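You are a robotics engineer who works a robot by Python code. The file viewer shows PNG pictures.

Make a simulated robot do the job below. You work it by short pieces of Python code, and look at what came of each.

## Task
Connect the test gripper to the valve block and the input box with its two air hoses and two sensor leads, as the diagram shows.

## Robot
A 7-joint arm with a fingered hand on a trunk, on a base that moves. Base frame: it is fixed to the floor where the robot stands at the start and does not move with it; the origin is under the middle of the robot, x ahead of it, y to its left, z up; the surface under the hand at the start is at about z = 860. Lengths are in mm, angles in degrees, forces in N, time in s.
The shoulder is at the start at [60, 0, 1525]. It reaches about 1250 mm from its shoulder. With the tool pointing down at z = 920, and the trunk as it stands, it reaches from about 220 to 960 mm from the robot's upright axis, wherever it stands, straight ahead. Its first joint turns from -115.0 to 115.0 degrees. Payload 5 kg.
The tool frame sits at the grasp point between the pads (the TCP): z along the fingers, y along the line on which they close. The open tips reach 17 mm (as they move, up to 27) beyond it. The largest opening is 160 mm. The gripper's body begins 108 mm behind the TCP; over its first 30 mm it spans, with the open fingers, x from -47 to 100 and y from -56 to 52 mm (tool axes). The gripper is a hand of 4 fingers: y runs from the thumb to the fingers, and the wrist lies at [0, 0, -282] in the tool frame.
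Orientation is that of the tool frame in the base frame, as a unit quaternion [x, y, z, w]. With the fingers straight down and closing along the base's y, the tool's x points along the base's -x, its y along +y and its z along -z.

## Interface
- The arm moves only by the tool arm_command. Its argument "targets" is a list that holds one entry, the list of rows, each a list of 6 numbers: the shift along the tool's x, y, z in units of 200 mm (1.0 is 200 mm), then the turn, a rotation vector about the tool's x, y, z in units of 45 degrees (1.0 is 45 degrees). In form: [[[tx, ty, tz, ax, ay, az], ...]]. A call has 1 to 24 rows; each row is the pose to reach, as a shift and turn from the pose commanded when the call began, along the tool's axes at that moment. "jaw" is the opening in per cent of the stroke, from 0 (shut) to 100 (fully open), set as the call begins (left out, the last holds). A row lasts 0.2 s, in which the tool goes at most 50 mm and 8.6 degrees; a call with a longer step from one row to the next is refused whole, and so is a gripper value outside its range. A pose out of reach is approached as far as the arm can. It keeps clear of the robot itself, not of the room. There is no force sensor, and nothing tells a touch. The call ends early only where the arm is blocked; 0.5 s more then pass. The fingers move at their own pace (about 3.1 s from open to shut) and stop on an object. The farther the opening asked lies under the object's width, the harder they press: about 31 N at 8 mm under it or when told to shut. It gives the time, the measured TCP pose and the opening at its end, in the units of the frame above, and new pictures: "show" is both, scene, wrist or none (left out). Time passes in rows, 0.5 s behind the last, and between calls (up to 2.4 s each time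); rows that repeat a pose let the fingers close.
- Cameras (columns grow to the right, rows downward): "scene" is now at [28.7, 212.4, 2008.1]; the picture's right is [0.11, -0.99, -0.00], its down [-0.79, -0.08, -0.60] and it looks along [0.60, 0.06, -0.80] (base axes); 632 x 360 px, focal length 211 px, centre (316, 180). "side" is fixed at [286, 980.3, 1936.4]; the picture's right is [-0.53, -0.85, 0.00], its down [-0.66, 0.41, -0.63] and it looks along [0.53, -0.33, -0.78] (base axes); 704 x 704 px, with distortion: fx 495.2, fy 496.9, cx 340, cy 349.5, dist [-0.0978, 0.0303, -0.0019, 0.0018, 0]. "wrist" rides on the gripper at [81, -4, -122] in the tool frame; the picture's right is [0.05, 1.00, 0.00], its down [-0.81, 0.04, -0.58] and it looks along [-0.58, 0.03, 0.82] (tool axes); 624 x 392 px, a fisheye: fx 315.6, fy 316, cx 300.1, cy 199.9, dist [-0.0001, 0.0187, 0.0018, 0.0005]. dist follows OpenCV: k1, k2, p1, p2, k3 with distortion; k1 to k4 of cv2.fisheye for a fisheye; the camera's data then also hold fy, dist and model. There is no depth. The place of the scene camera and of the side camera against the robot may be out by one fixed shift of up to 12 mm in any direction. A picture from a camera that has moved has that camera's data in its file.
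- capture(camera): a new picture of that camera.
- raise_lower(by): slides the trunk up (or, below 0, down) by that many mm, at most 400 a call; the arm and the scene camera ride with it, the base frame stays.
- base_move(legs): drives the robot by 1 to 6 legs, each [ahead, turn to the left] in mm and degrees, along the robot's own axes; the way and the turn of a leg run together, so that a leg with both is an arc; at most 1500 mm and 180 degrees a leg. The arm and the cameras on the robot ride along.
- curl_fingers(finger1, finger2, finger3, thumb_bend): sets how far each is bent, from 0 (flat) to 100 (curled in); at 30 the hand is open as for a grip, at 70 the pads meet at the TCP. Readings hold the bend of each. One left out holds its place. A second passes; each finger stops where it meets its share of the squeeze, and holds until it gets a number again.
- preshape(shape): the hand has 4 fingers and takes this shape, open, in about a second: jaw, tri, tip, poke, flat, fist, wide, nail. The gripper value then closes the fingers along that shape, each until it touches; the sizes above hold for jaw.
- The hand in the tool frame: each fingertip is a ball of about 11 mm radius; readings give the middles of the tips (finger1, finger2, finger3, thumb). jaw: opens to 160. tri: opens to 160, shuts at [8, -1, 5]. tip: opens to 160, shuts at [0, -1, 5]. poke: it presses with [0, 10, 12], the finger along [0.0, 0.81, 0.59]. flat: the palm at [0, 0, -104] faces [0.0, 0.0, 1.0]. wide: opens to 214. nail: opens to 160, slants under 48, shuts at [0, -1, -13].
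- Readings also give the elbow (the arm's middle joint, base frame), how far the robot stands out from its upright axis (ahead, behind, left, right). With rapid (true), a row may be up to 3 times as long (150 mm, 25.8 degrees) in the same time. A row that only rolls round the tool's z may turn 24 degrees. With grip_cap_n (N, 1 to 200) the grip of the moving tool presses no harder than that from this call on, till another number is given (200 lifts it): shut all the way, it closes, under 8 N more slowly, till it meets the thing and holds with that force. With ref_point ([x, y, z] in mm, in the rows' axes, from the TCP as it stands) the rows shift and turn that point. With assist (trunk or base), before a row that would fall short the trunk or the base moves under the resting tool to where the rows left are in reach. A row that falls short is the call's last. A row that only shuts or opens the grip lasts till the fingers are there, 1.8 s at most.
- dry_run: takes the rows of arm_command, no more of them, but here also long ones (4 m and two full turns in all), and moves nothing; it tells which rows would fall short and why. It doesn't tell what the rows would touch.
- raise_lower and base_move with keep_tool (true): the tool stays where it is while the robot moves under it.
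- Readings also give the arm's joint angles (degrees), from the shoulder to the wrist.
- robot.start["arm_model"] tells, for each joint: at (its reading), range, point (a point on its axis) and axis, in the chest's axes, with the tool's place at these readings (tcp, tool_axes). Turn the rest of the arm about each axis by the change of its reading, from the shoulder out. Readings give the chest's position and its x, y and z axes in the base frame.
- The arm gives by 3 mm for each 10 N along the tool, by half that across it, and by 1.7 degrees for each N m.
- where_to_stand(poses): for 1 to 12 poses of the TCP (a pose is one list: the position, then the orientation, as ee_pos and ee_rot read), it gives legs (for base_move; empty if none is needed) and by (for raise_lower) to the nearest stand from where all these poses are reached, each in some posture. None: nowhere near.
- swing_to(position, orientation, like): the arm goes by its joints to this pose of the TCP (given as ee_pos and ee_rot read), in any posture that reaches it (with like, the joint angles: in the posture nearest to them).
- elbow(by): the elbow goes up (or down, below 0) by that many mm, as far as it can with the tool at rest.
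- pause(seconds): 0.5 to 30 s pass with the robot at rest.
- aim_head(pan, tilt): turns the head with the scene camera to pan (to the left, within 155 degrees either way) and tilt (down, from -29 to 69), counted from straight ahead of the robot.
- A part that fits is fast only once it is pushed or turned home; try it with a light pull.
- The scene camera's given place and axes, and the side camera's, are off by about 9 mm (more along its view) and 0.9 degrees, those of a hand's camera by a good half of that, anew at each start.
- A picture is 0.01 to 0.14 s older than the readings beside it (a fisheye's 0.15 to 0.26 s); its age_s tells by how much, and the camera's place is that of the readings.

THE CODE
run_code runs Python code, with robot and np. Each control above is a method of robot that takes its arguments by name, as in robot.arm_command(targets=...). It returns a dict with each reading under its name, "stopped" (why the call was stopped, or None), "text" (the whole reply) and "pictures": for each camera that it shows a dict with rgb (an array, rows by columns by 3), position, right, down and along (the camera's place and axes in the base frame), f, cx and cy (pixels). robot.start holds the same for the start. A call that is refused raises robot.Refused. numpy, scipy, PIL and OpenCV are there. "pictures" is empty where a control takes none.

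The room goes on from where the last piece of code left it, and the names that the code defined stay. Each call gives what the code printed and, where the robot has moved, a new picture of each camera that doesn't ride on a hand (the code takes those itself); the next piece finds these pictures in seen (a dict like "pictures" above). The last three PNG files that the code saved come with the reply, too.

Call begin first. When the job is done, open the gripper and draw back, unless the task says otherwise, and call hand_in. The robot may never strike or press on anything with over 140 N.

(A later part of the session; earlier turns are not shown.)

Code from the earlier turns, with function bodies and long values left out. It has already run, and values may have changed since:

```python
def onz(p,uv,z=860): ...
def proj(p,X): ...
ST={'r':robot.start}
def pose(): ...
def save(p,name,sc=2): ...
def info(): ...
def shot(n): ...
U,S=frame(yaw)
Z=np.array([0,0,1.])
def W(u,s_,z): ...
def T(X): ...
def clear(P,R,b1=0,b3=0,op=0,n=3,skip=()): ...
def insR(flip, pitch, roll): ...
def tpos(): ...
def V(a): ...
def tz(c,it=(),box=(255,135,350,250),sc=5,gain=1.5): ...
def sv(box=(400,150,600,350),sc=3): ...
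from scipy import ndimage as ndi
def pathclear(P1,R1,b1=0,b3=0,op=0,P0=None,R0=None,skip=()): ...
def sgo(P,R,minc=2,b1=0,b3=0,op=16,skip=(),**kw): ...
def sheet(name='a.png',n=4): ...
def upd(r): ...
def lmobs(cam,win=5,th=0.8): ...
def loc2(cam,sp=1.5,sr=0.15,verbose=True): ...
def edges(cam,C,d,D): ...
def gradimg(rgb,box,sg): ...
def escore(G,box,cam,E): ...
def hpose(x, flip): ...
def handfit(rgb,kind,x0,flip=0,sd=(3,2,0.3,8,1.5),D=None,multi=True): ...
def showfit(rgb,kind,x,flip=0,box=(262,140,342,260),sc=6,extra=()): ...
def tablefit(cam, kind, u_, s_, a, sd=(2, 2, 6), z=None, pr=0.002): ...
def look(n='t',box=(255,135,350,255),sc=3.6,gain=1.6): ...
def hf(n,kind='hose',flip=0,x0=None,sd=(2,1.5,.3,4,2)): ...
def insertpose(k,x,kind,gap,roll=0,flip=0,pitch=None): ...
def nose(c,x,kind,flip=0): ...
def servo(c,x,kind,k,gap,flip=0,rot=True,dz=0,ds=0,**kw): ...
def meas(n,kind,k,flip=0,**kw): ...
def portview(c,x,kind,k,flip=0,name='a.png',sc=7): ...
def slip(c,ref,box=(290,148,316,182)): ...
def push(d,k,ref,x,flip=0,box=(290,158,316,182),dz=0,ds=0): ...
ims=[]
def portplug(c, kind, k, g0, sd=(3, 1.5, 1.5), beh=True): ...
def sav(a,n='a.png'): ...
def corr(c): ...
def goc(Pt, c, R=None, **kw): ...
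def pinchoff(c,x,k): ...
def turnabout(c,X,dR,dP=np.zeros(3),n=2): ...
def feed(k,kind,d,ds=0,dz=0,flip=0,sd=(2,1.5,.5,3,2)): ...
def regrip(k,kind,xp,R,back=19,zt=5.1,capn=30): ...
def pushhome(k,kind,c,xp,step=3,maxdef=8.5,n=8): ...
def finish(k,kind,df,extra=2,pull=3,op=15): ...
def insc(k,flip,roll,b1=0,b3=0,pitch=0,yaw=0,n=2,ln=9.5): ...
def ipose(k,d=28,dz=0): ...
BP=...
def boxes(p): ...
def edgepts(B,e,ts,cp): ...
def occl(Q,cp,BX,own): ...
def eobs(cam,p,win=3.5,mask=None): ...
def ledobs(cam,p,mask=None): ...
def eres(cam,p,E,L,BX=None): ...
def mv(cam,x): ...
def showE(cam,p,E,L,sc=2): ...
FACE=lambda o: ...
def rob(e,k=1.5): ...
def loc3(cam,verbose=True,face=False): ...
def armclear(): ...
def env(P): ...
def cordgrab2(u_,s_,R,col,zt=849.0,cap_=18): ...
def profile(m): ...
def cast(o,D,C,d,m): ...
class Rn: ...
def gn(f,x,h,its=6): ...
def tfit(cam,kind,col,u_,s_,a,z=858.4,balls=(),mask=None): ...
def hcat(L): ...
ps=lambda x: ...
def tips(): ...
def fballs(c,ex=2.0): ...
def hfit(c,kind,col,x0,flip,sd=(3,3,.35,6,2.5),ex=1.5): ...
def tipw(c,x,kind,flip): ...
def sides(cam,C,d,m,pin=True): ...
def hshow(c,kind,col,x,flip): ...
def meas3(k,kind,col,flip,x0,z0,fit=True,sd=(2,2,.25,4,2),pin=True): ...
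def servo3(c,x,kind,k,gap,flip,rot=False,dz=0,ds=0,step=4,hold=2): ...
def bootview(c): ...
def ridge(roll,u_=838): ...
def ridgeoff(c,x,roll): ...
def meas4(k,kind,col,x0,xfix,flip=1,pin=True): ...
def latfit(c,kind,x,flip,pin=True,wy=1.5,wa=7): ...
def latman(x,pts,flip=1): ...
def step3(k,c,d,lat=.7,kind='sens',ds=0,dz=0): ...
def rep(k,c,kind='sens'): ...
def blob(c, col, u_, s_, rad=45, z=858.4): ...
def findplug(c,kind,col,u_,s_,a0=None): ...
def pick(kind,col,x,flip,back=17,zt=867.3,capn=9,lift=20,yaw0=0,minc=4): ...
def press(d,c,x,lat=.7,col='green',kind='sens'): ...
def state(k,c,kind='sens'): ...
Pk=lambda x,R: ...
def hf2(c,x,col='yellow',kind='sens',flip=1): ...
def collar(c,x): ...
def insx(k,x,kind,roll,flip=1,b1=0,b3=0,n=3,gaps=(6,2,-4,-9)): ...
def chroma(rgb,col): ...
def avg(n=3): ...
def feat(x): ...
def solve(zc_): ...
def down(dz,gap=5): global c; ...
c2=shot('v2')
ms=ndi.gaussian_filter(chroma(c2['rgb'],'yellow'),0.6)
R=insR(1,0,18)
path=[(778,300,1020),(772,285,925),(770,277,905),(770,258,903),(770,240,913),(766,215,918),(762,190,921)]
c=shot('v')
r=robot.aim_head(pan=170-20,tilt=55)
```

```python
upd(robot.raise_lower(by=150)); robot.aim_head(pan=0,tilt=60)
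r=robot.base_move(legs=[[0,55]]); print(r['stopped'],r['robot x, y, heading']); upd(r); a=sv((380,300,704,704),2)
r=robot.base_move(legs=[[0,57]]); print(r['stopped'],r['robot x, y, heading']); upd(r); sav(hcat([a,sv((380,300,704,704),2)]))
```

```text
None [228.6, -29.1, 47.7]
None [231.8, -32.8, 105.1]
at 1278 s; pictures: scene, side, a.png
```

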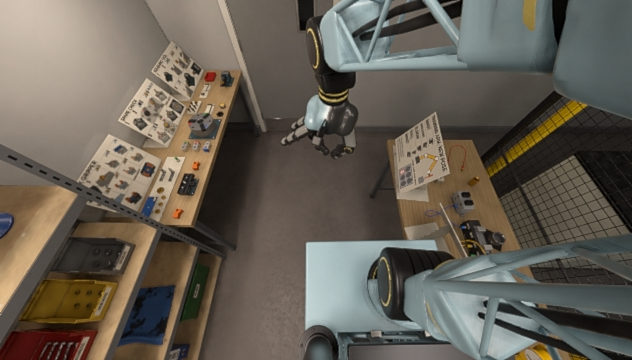

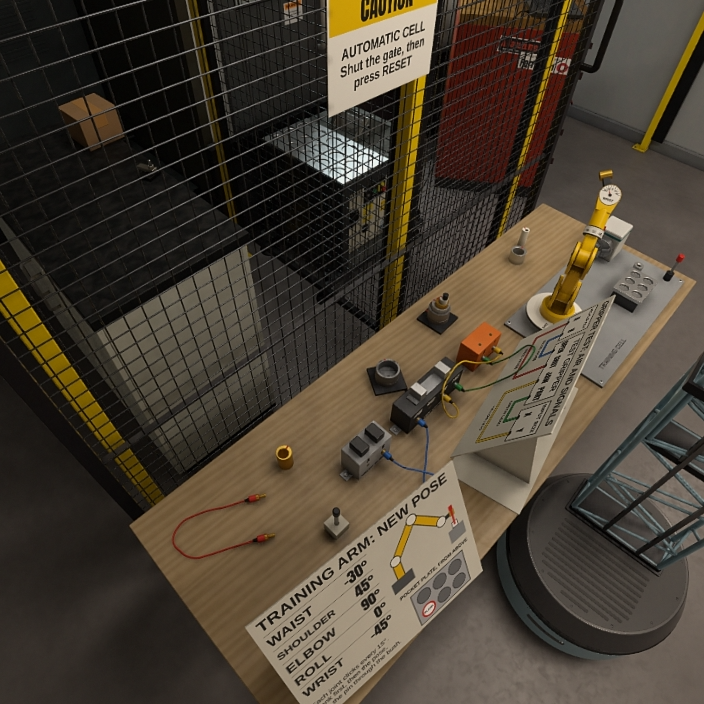

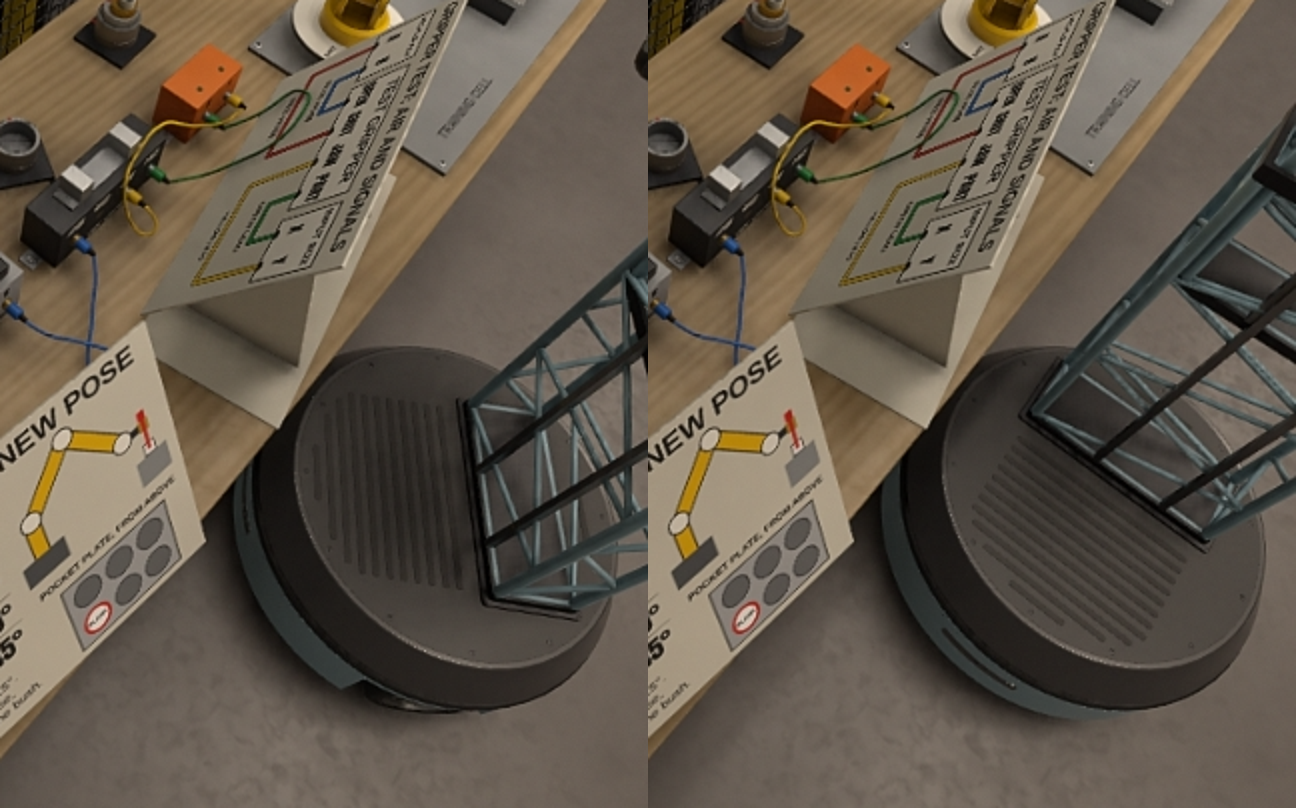

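```python
r=robot.base_move(legs=[[400,0]]); print(r['stopped'],r['robot x, y, heading']); upd(r)
r=robot.base_move(legs=[[0,-92]]); print(r['stopped'],r['robot x, y, heading']); upd(r)
print(T(np.array([*r['robot x, y, heading'][:2],0])),tpos()); r=robot.aim_head(pan=10,tilt=55); upd(r); info()
```

```text
None [125.6, 353.4, 104.8]
None [130.1, 354.5, 12.2]
[204.2 317.6   0. ] [ 594.1  477.2 1570.6]
pos [475.5, 595.7, 1570.6] rot [0.11, 0.994, -0.001, 0.0] w 2.8 J [5.4, -11.8, 27.6, 132.0, 6.3, 58.7, -46.5] elbow [118.7, 379.2, 2053.7] base [130.1, 354.5, 12.2] chest [128.5, 355.4, 1557.2]
at 1286 s; pictures: scene, side
```

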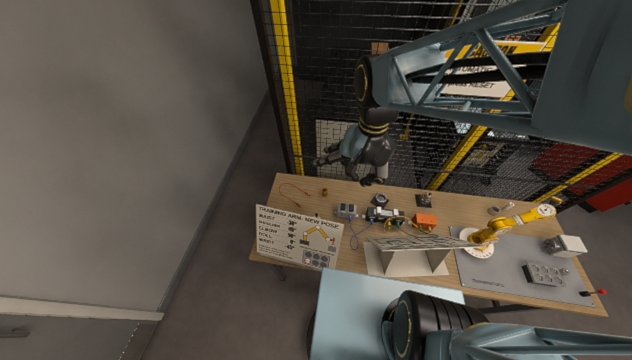

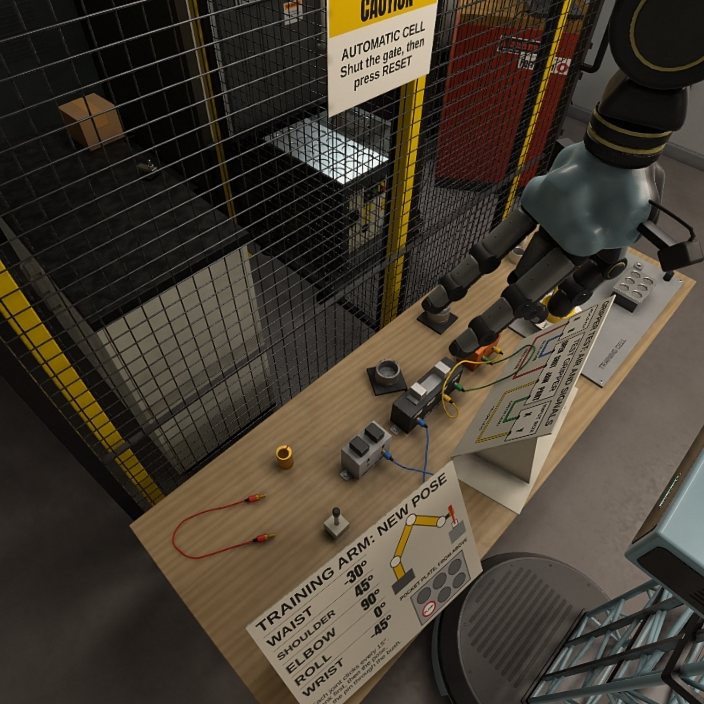

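```python
sgo(W(820,400,1450),V(-60),op=0); upd(robot.raise_lower(by=-150))
sgo(W(800,350,1100),V(-20),op=0); sgo(W(790,330,1020),V(0),op=0,hold=2); c=loc2(shot('v')); info(); print(armclear()); save(c,'a.png')
sgo(W(880,450,1200),V(-60),op=0,jaw=15); sgo(W(930,760,1120),V(-120),op=8); print(armclear()); sgo(W(920,790,1020),V(-120),op=8,hold=2); print(armclear()); info(); c=shot('v'); save(c,'b.png')
```

```text
loc2 dP [ 0.  -0.8 -0.8] sd [0.28, 0.29, 0.24] dR [0.01, 0.01, -0.05] A:0.2 A_lab:0.2 B_lab:0.4 OPEN_lab:0.1 SHUT:0.1 SHUT_lab:0.1 JAW_lab:0.1 PART_lab:0.1 X_lab:0.8 vb:0.3 led2:0.9 t1:0.3 t2:0.7 sol1:1.3 sol2:0.4
pos [698.8, 496.0, 1019.9] rot [-0.107, 0.994, -0.002, -0.002] w 2.8 J [11.6, 45.2, 15.6, 122.4, -40.2, 17.6, -51.5] elbow [571.2, 385.7, 1732.7] base [130.1, 354.5, 12.2] chest [129.3, 355.2, 1409.2]
[(188.0, 'sign2'), (201.0, 'sign')]
go: off by [-2.8  0.2  2. ]
[(245.0, 'fence'), (274.0, 'rib2')]
[(197.0, 'rib2'), (210.0, 'sign2')]
pos [724.9, 973.9, 1018.6] rot [0.805, 0.593, 0.001, 0.0] w 22.7 J [-37.0, 61.8, -1.7, 74.7, 2.1, 43.5, 64.4] elbow [490.1, 716.7, 1606.6] base [130.1, 354.5, 12.2] chest [128.5, 356.7, 1409.0]
at 1301 s; pictures: scene, side, a.png, b.png
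```

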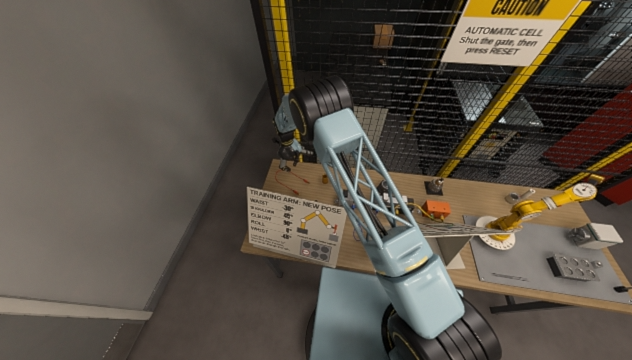

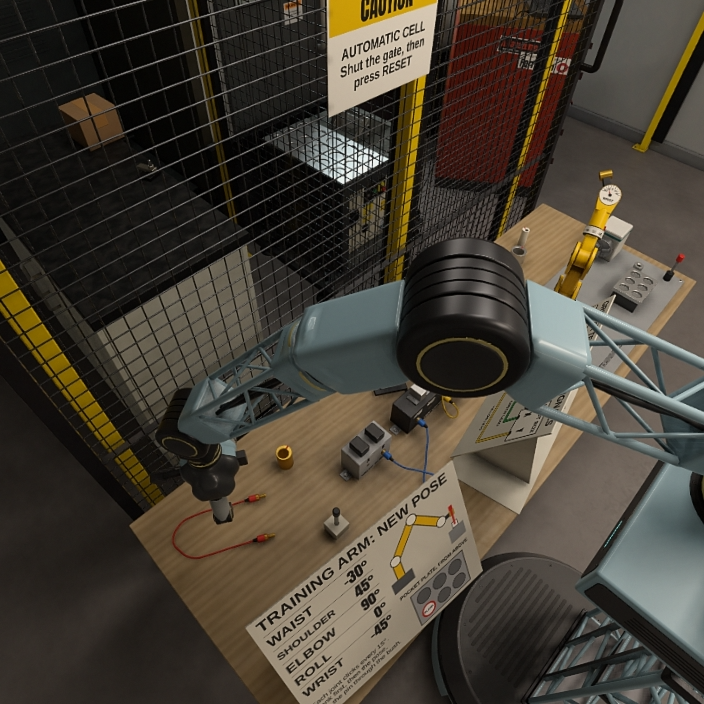

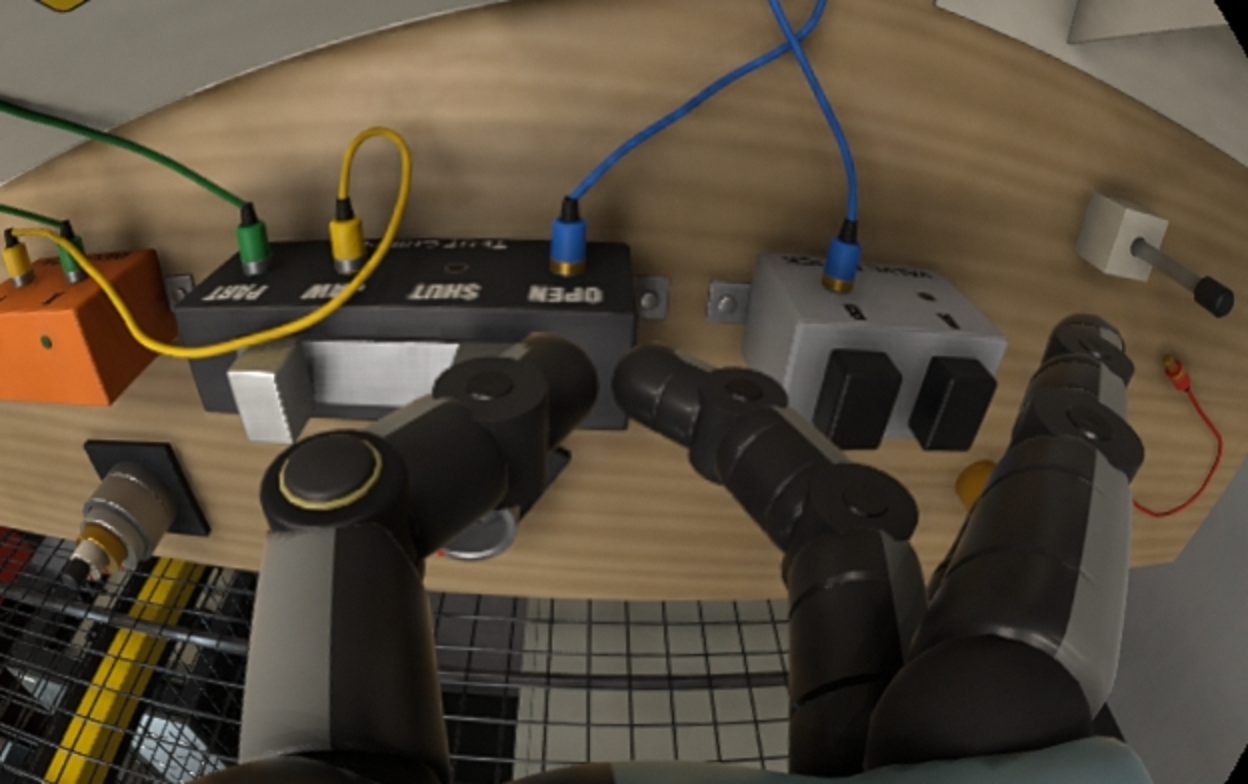

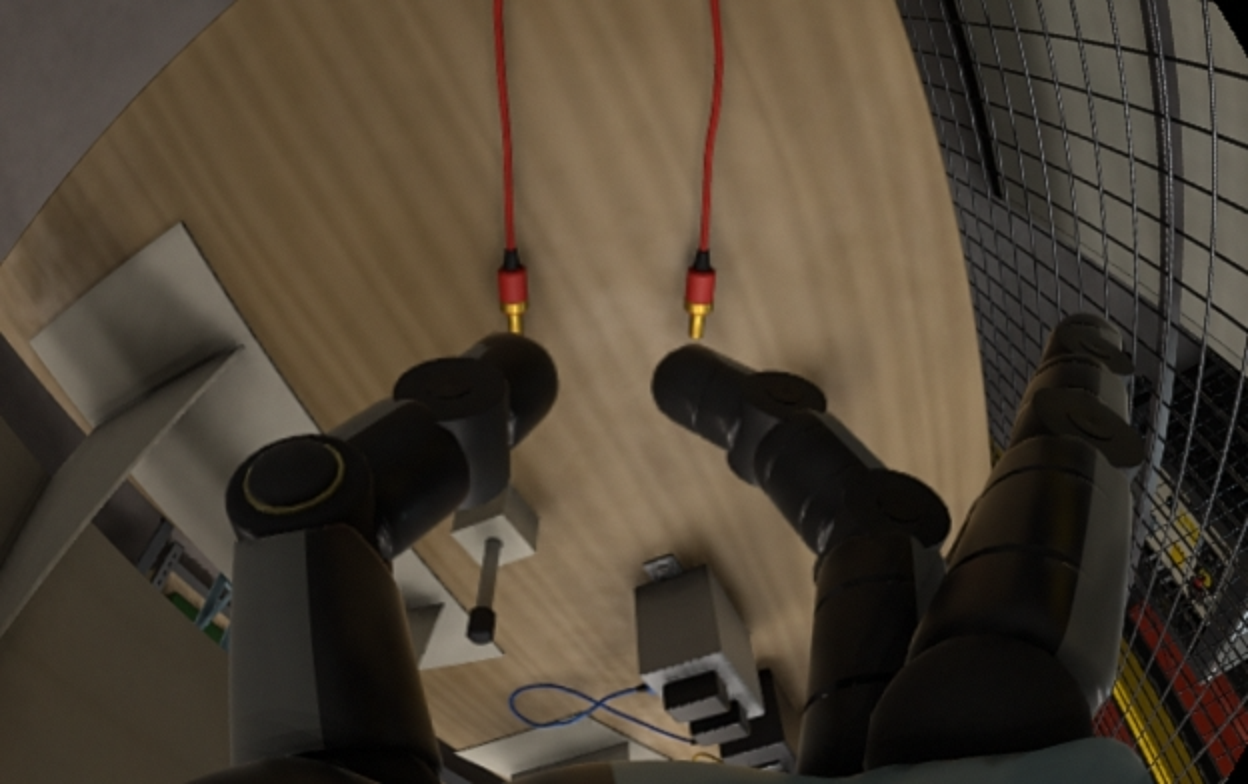

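```python
ims.clear()
x,im=findplug(c,'hose','red',948,740,-120); xo,im2=findplug(c,'hose','red',862,783,-120); sav(hcat([im,im2]),'c.png')
R=V(x[2]); print(clear(Pk(x,R),R,op=8))
c,xh=pick('hose','red',x,0,back=18.5); sheet(n=3); sav(hshow(c,'hose','red',xh,0),'b.png'); print(xh)
```

```text
tfit [946.87, 730.62, -119.69] 7.7
tfit [861.71, 774.46, -116.8] 4.5
[(20.0, 'table', 'f2'), (43.7, 'bush', 'f3'), (138.2, 'lever', 'th')]
tfit [945.62, 729.71, -117.94] 22.3
[(170.0, 'sign2'), (180.0, 'rib2')]
pk0 1302.9 [949.  732.5 868.8] 23.5 [0.2, 22.8, 5.8] [0.6, -24.9, 3.0] [1.0, 64.0, 1.0, 64.0]
pk1 1304.2 [948.7 732.7 868.7] 8.7 [0.4, 13.5, 5.8] [-0.5, -18.1, 3.6] [7.0, 69.0, 8.0, 67.0]
pk 1306.5 [948.3 731.4 888.3] 121.5 [0.4, 13.5, 5.8] [-0.5, -18.1, 3.6] [9.0, 69.0, 7.0, 67.0]
   hfit [19.72, -0.1, 11.79, 4.01, 3.13] 37.6
[19.7 -0.1 11.8  4.   3.1]
at 1306 s; pictures: scene, side, c.png, a.png, b.png
```

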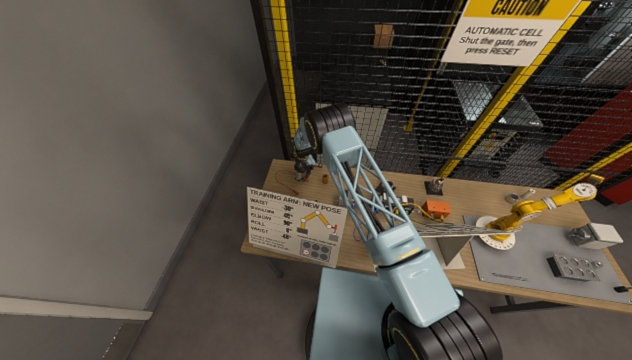

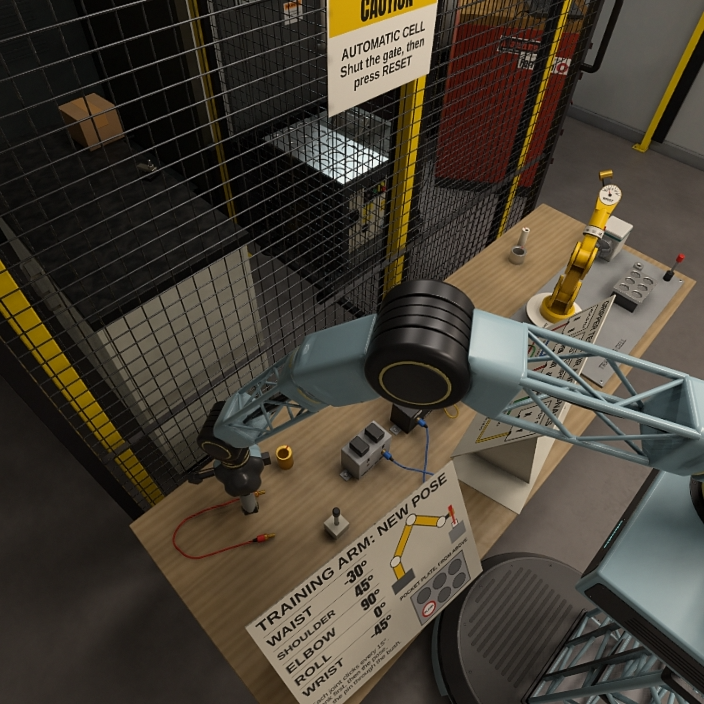

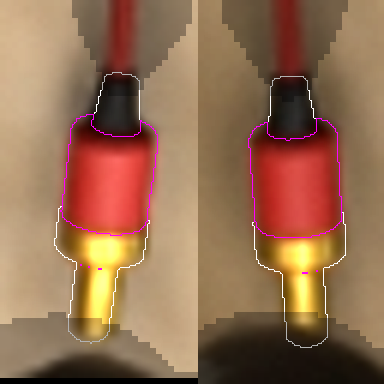

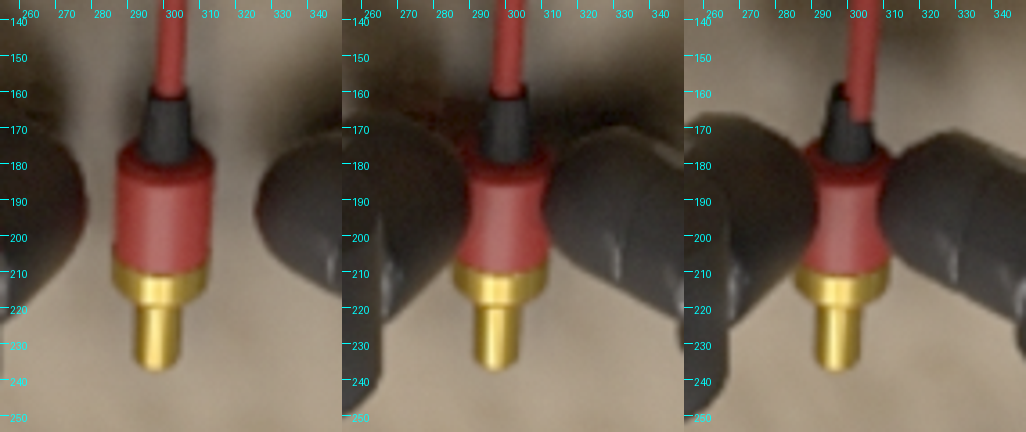

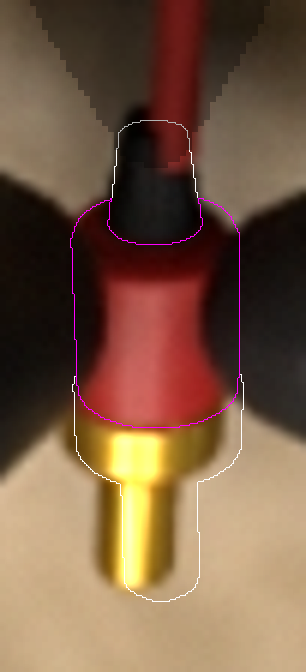

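```python
ims.clear(); R=pose()[1]; L=[]
sgo(W(935,760,980),R,op=0,step=12); REF=look()
sgo(W(905,790,1150),R,op=0,step=15); c=look(); print(slip(c,REF,box=(286,195,310,238))); L.append(sv((120,330,360,600),2))
sgo(W(880,785,1260),R,op=0,step=10); c=look(); print(slip(c,REF,box=(286,195,310,238))); L.append(sv((120,330,360,600),2))
sgo(W(880,775,1310),R,op=0,step=6,hold=3); c=look(); print(slip(c,REF,box=(286,195,310,238))); L.append(sv((120,330,360,600),2))
sheet(n=4); sav(hcat(L),'b.png')
```

```text
t 1308.7 [934.9 761.3 979.3] 121.4 [0.4, 13.5, 5.8] [-0.5, -18.1, 3.6] [9.0, 69.0, 7.0, 67.0]
t 1311.6 [ 904.   788.7 1149. ] 121.4 [0.4, 13.5, 5.8] [-0.5, -18.1, 3.6] [9.0, 69.0, 7.0, 67.0]
(np.float64(0.0), np.float64(0.0), 0.98)
t 1315.9 [ 879.8  786.1 1260.1] 121.6 [0.4, 13.5, 5.8] [-0.5, -18.1, 3.6] [9.0, 69.0, 7.0, 67.0]
(np.float64(0.0), np.float64(0.25), 0.97)
t 1319.6 [ 880.4  775.2 1309.3] 121.6 [0.4, 13.5, 5.8] [-0.5, -18.1, 3.6] [9.0, 69.0, 7.0, 67.0]
(np.float64(0.0), np.float64(0.25), 0.95)
at 1320 s; pictures: scene, side, a.png, b.png
```

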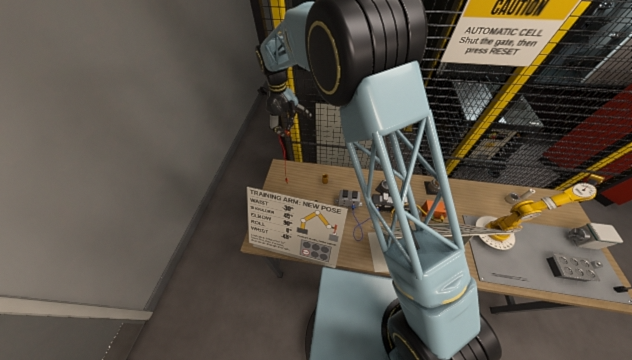

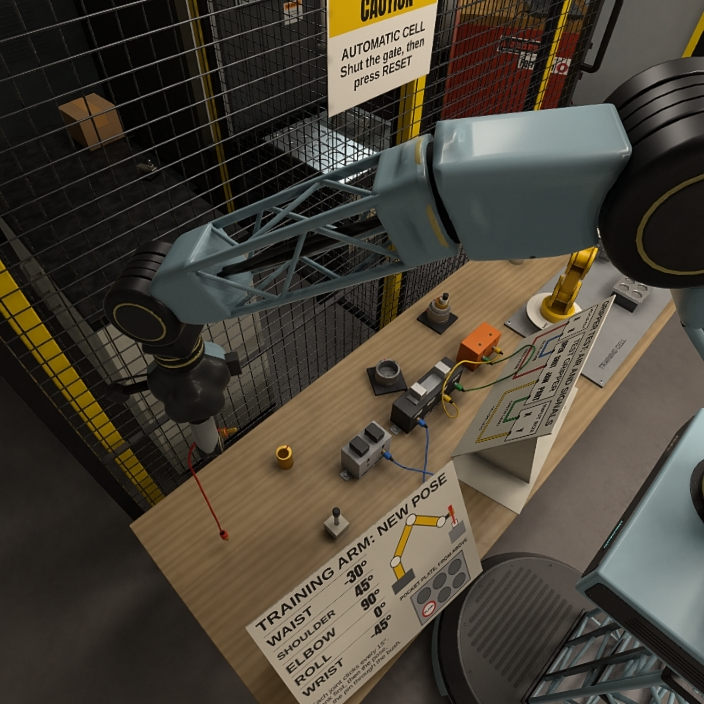

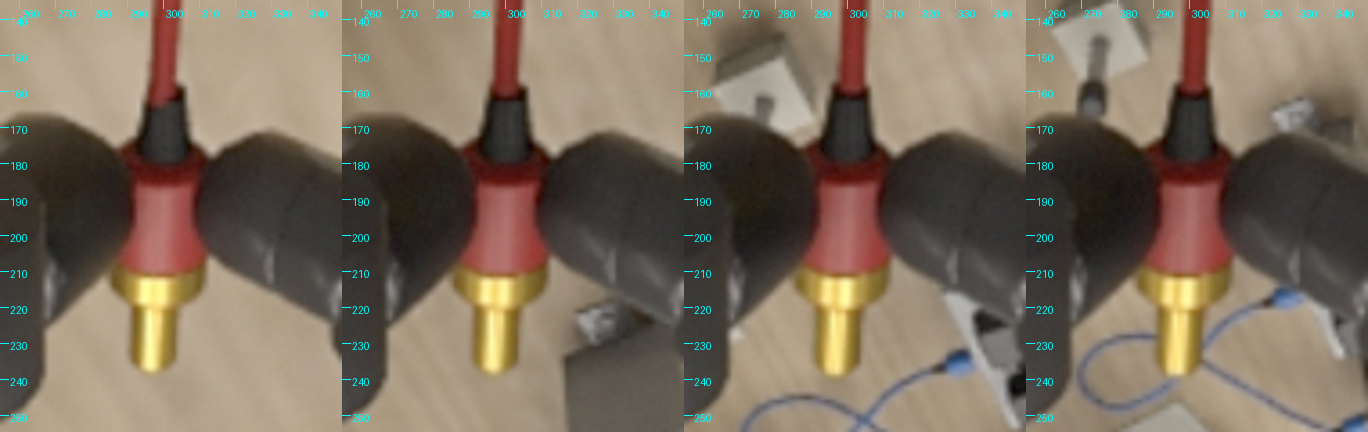

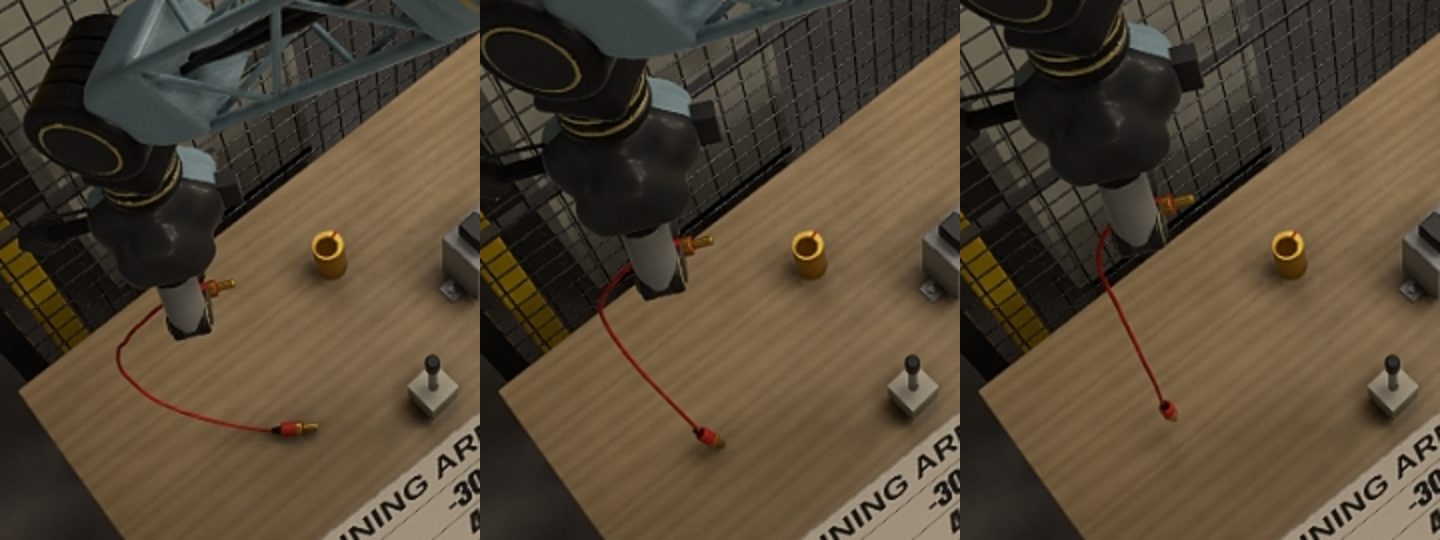

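```python
ims.clear(); L=[]
sgo(W(885,765,1360),pose()[1],op=0,step=8)
sgo(W(950,660,1360),V(-150),op=0,step=8); L.append(sv((200,280,480,520),2))
sgo(W(955,430,1350),V(-175),op=0,step=10); upd(robot.pause(seconds=2)); c=look(); print(slip(c,REF,box=(286,195,310,238))); L.append(sv((200,280,480,520),2))
sgo(W(955,425,1270),V(-175),op=0,step=6); L.append(sv((200,280,480,520),2))
sav(hcat(L)); c=shot('v'); save(c,'b.png'); info()
```

```text
t 1334.9 [ 954.   431.3 1349.5] 121.3 [0.4, 13.5, 5.8] [-0.5, -18.1, 3.6] [9.0, 69.0, 7.0, 67.0]
(np.float64(2.0), np.float64(0.0), 0.76)
pos [839.1, 621.3, 1269.4] rot [0.988, 0.152, 0.0, 0.002] w 121.2 J [-20.9, 34.3, -16.5, 94.8, 11.4, 52.6, 84.9] elbow [457.6, 530.5, 1803.1] base [130.1, 354.5, 12.2] chest [128.0, 356.4, 1409.9]
at 1341 s; pictures: scene, side, a.png, b.png
```

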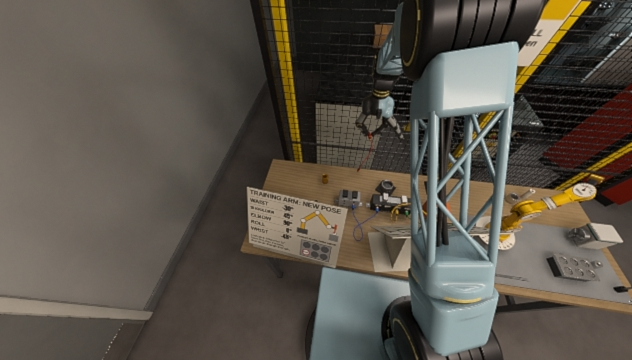

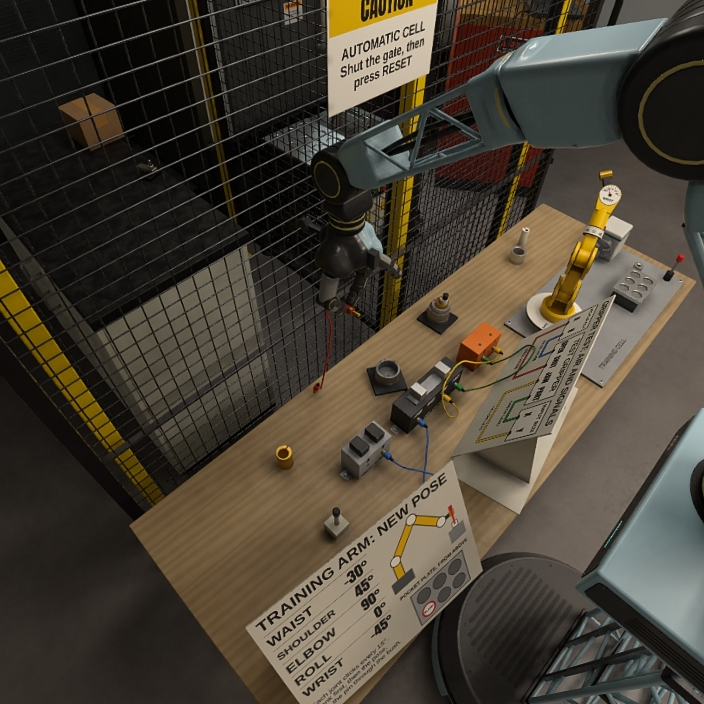

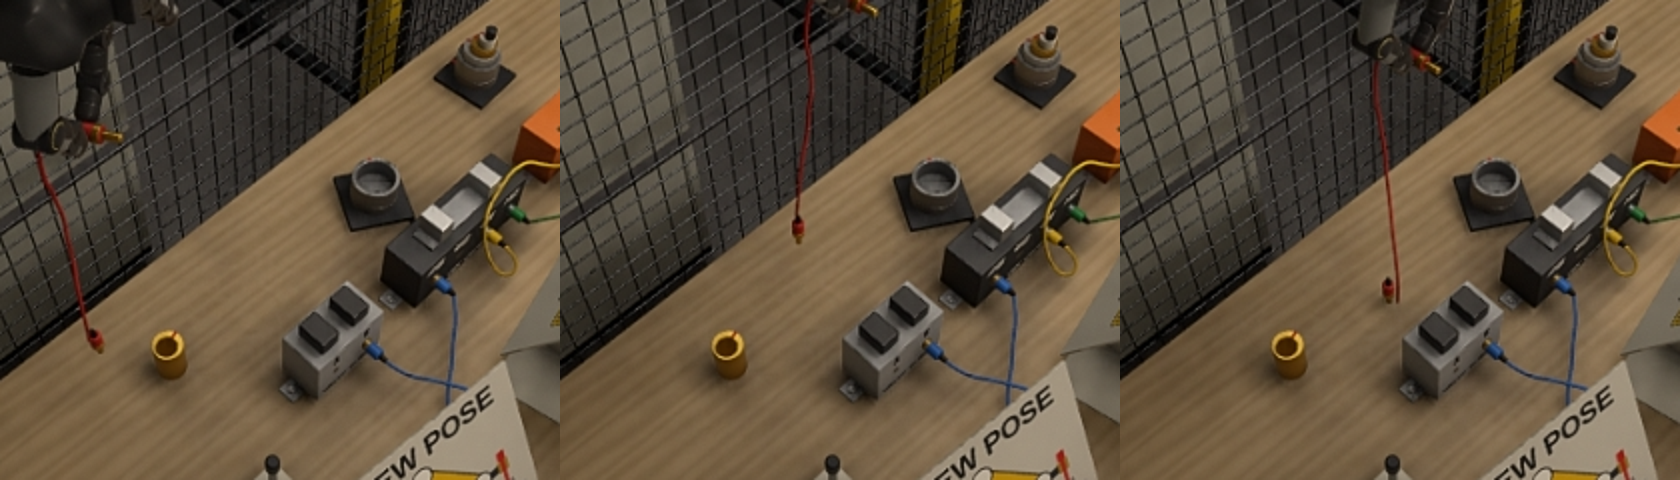

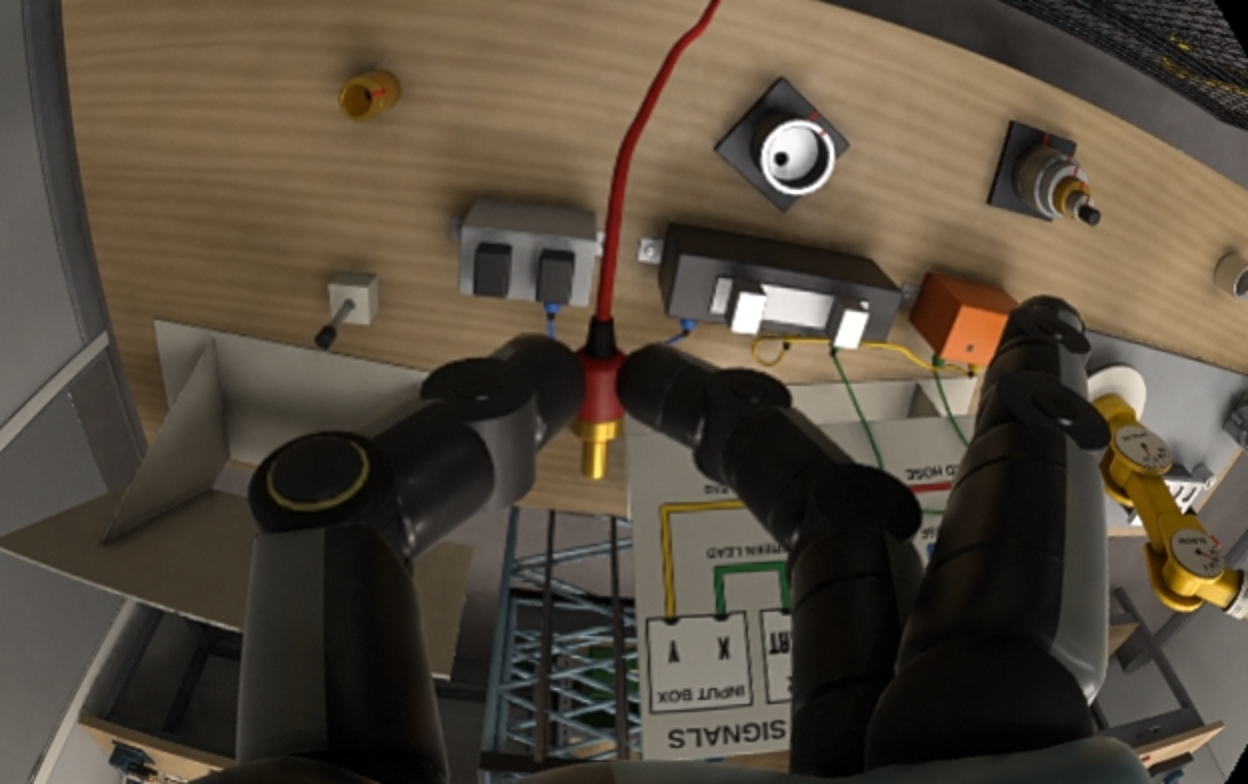

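```python
ims.clear(); L=[]
sgo(W(950,420,1250),V(-175),op=0,step=2,hold=4); L.append(sv((240,280,480,500),2.5))
sgo(W(925,350,1215),V(-180),op=0,step=6); L.append(sv((240,280,480,500),2.5))
sgo(W(880,250,1130),insR(1,0,10),op=0,step=10); L.append(sv((240,280,480,500),2.5))
sav(hcat(L)); c=shot('v'); save(c,'b.png'); info()
```

```text
pos [803.7, 435.5, 1130.5] rot [0.99, 0.107, 0.013, 0.087] w 120.5 J [-16.5, 39.8, -23.0, 111.2, 8.5, 31.0, 81.2] elbow [500.0, 521.5, 1769.7] base [130.1, 354.5, 12.2] chest [127.7, 356.6, 1409.9]
at 1355 s; pictures: scene, side, a.png, b.png
```

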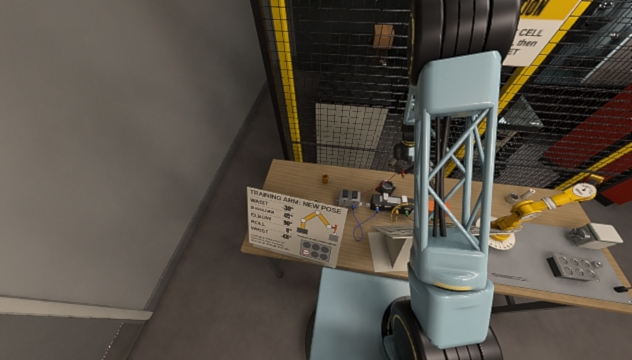

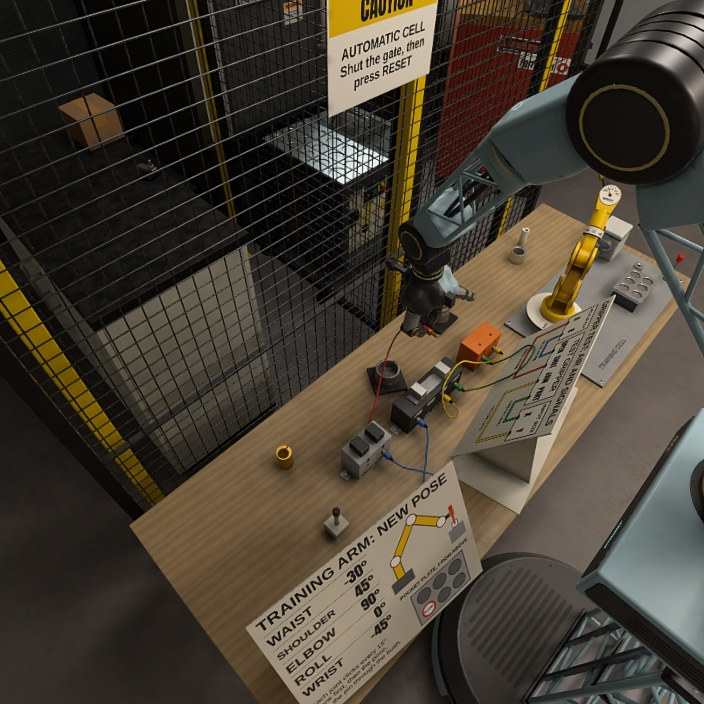

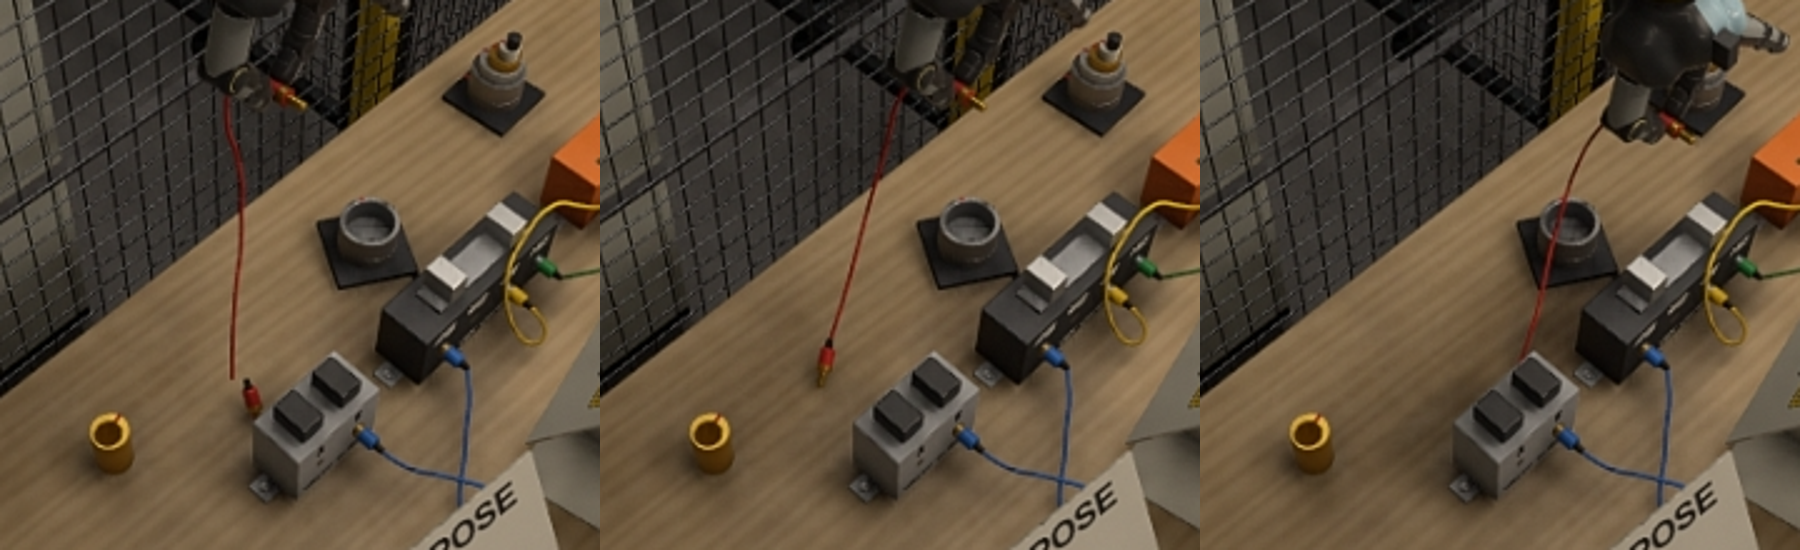

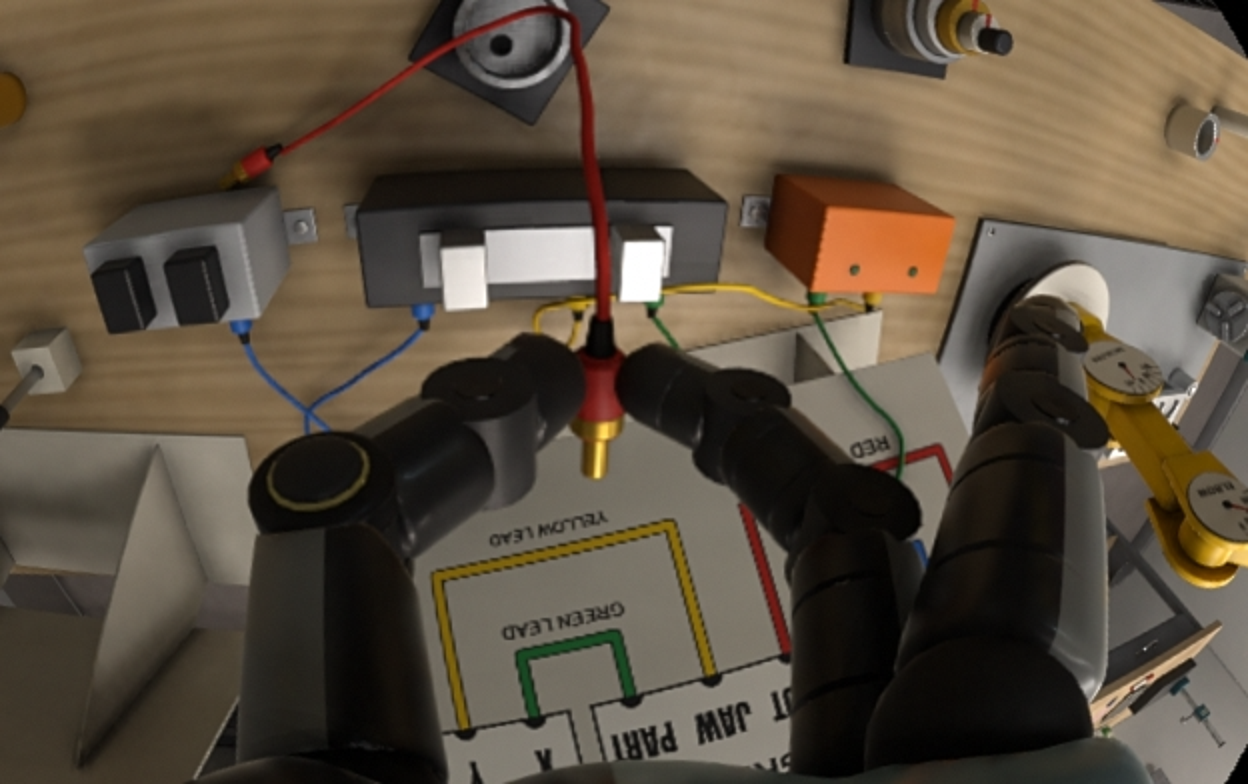

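```python
ims.clear()
def ridge(roll,u_=846): 
    n=np.sin(np.radians(roll))*S+np.cos(np.radians(roll))*Z; return W(u_,BP['is1']-BP['ir'],BP['iz']-BP['ir'])+(BP['ir']+7.55)*n,n
RR=33; Xr,nr=ridge(RR); Rr=insR(1,0,RR)
sgo(Xr+80*nr+20*Z,Rr,op=0,step=12)
sgo(Xr+20*nr-Rr@np.array([0,.3,11]),Rr,op=0,step=10,hold=2,minc=-5); c=loc3(avg()); info(); print(armclear()); save(c,'b.png'); sav(tz(c,box=(272,150,327,245),sc=11,gain=1.7),'c.png')
```

```text
go: off by [0.5 0.2 3.1]
go: off by [ 0.7 -2.5 -1.9]
loc3 dP [ 1.4  0.6 -0.7] sd [0.14, 0.07, 0.13] dR [0.03, -0.04, -0.21] n 61 chi 0.51
pos [806.3, 271.7, 961.4] rot [0.952, 0.105, 0.031, 0.284] w 120.5 J [-23.5, 67.3, -37.3, 109.6, 4.6, 11.9, 91.2] elbow [586.2, 624.2, 1570.0] base [130.1, 354.5, 12.2] chest [127.8, 356.3, 1409.9]
[(156.0, 'jaws'), (180.0, 'sign')]
at 1360 s; pictures: scene, side, b.png, c.png
```

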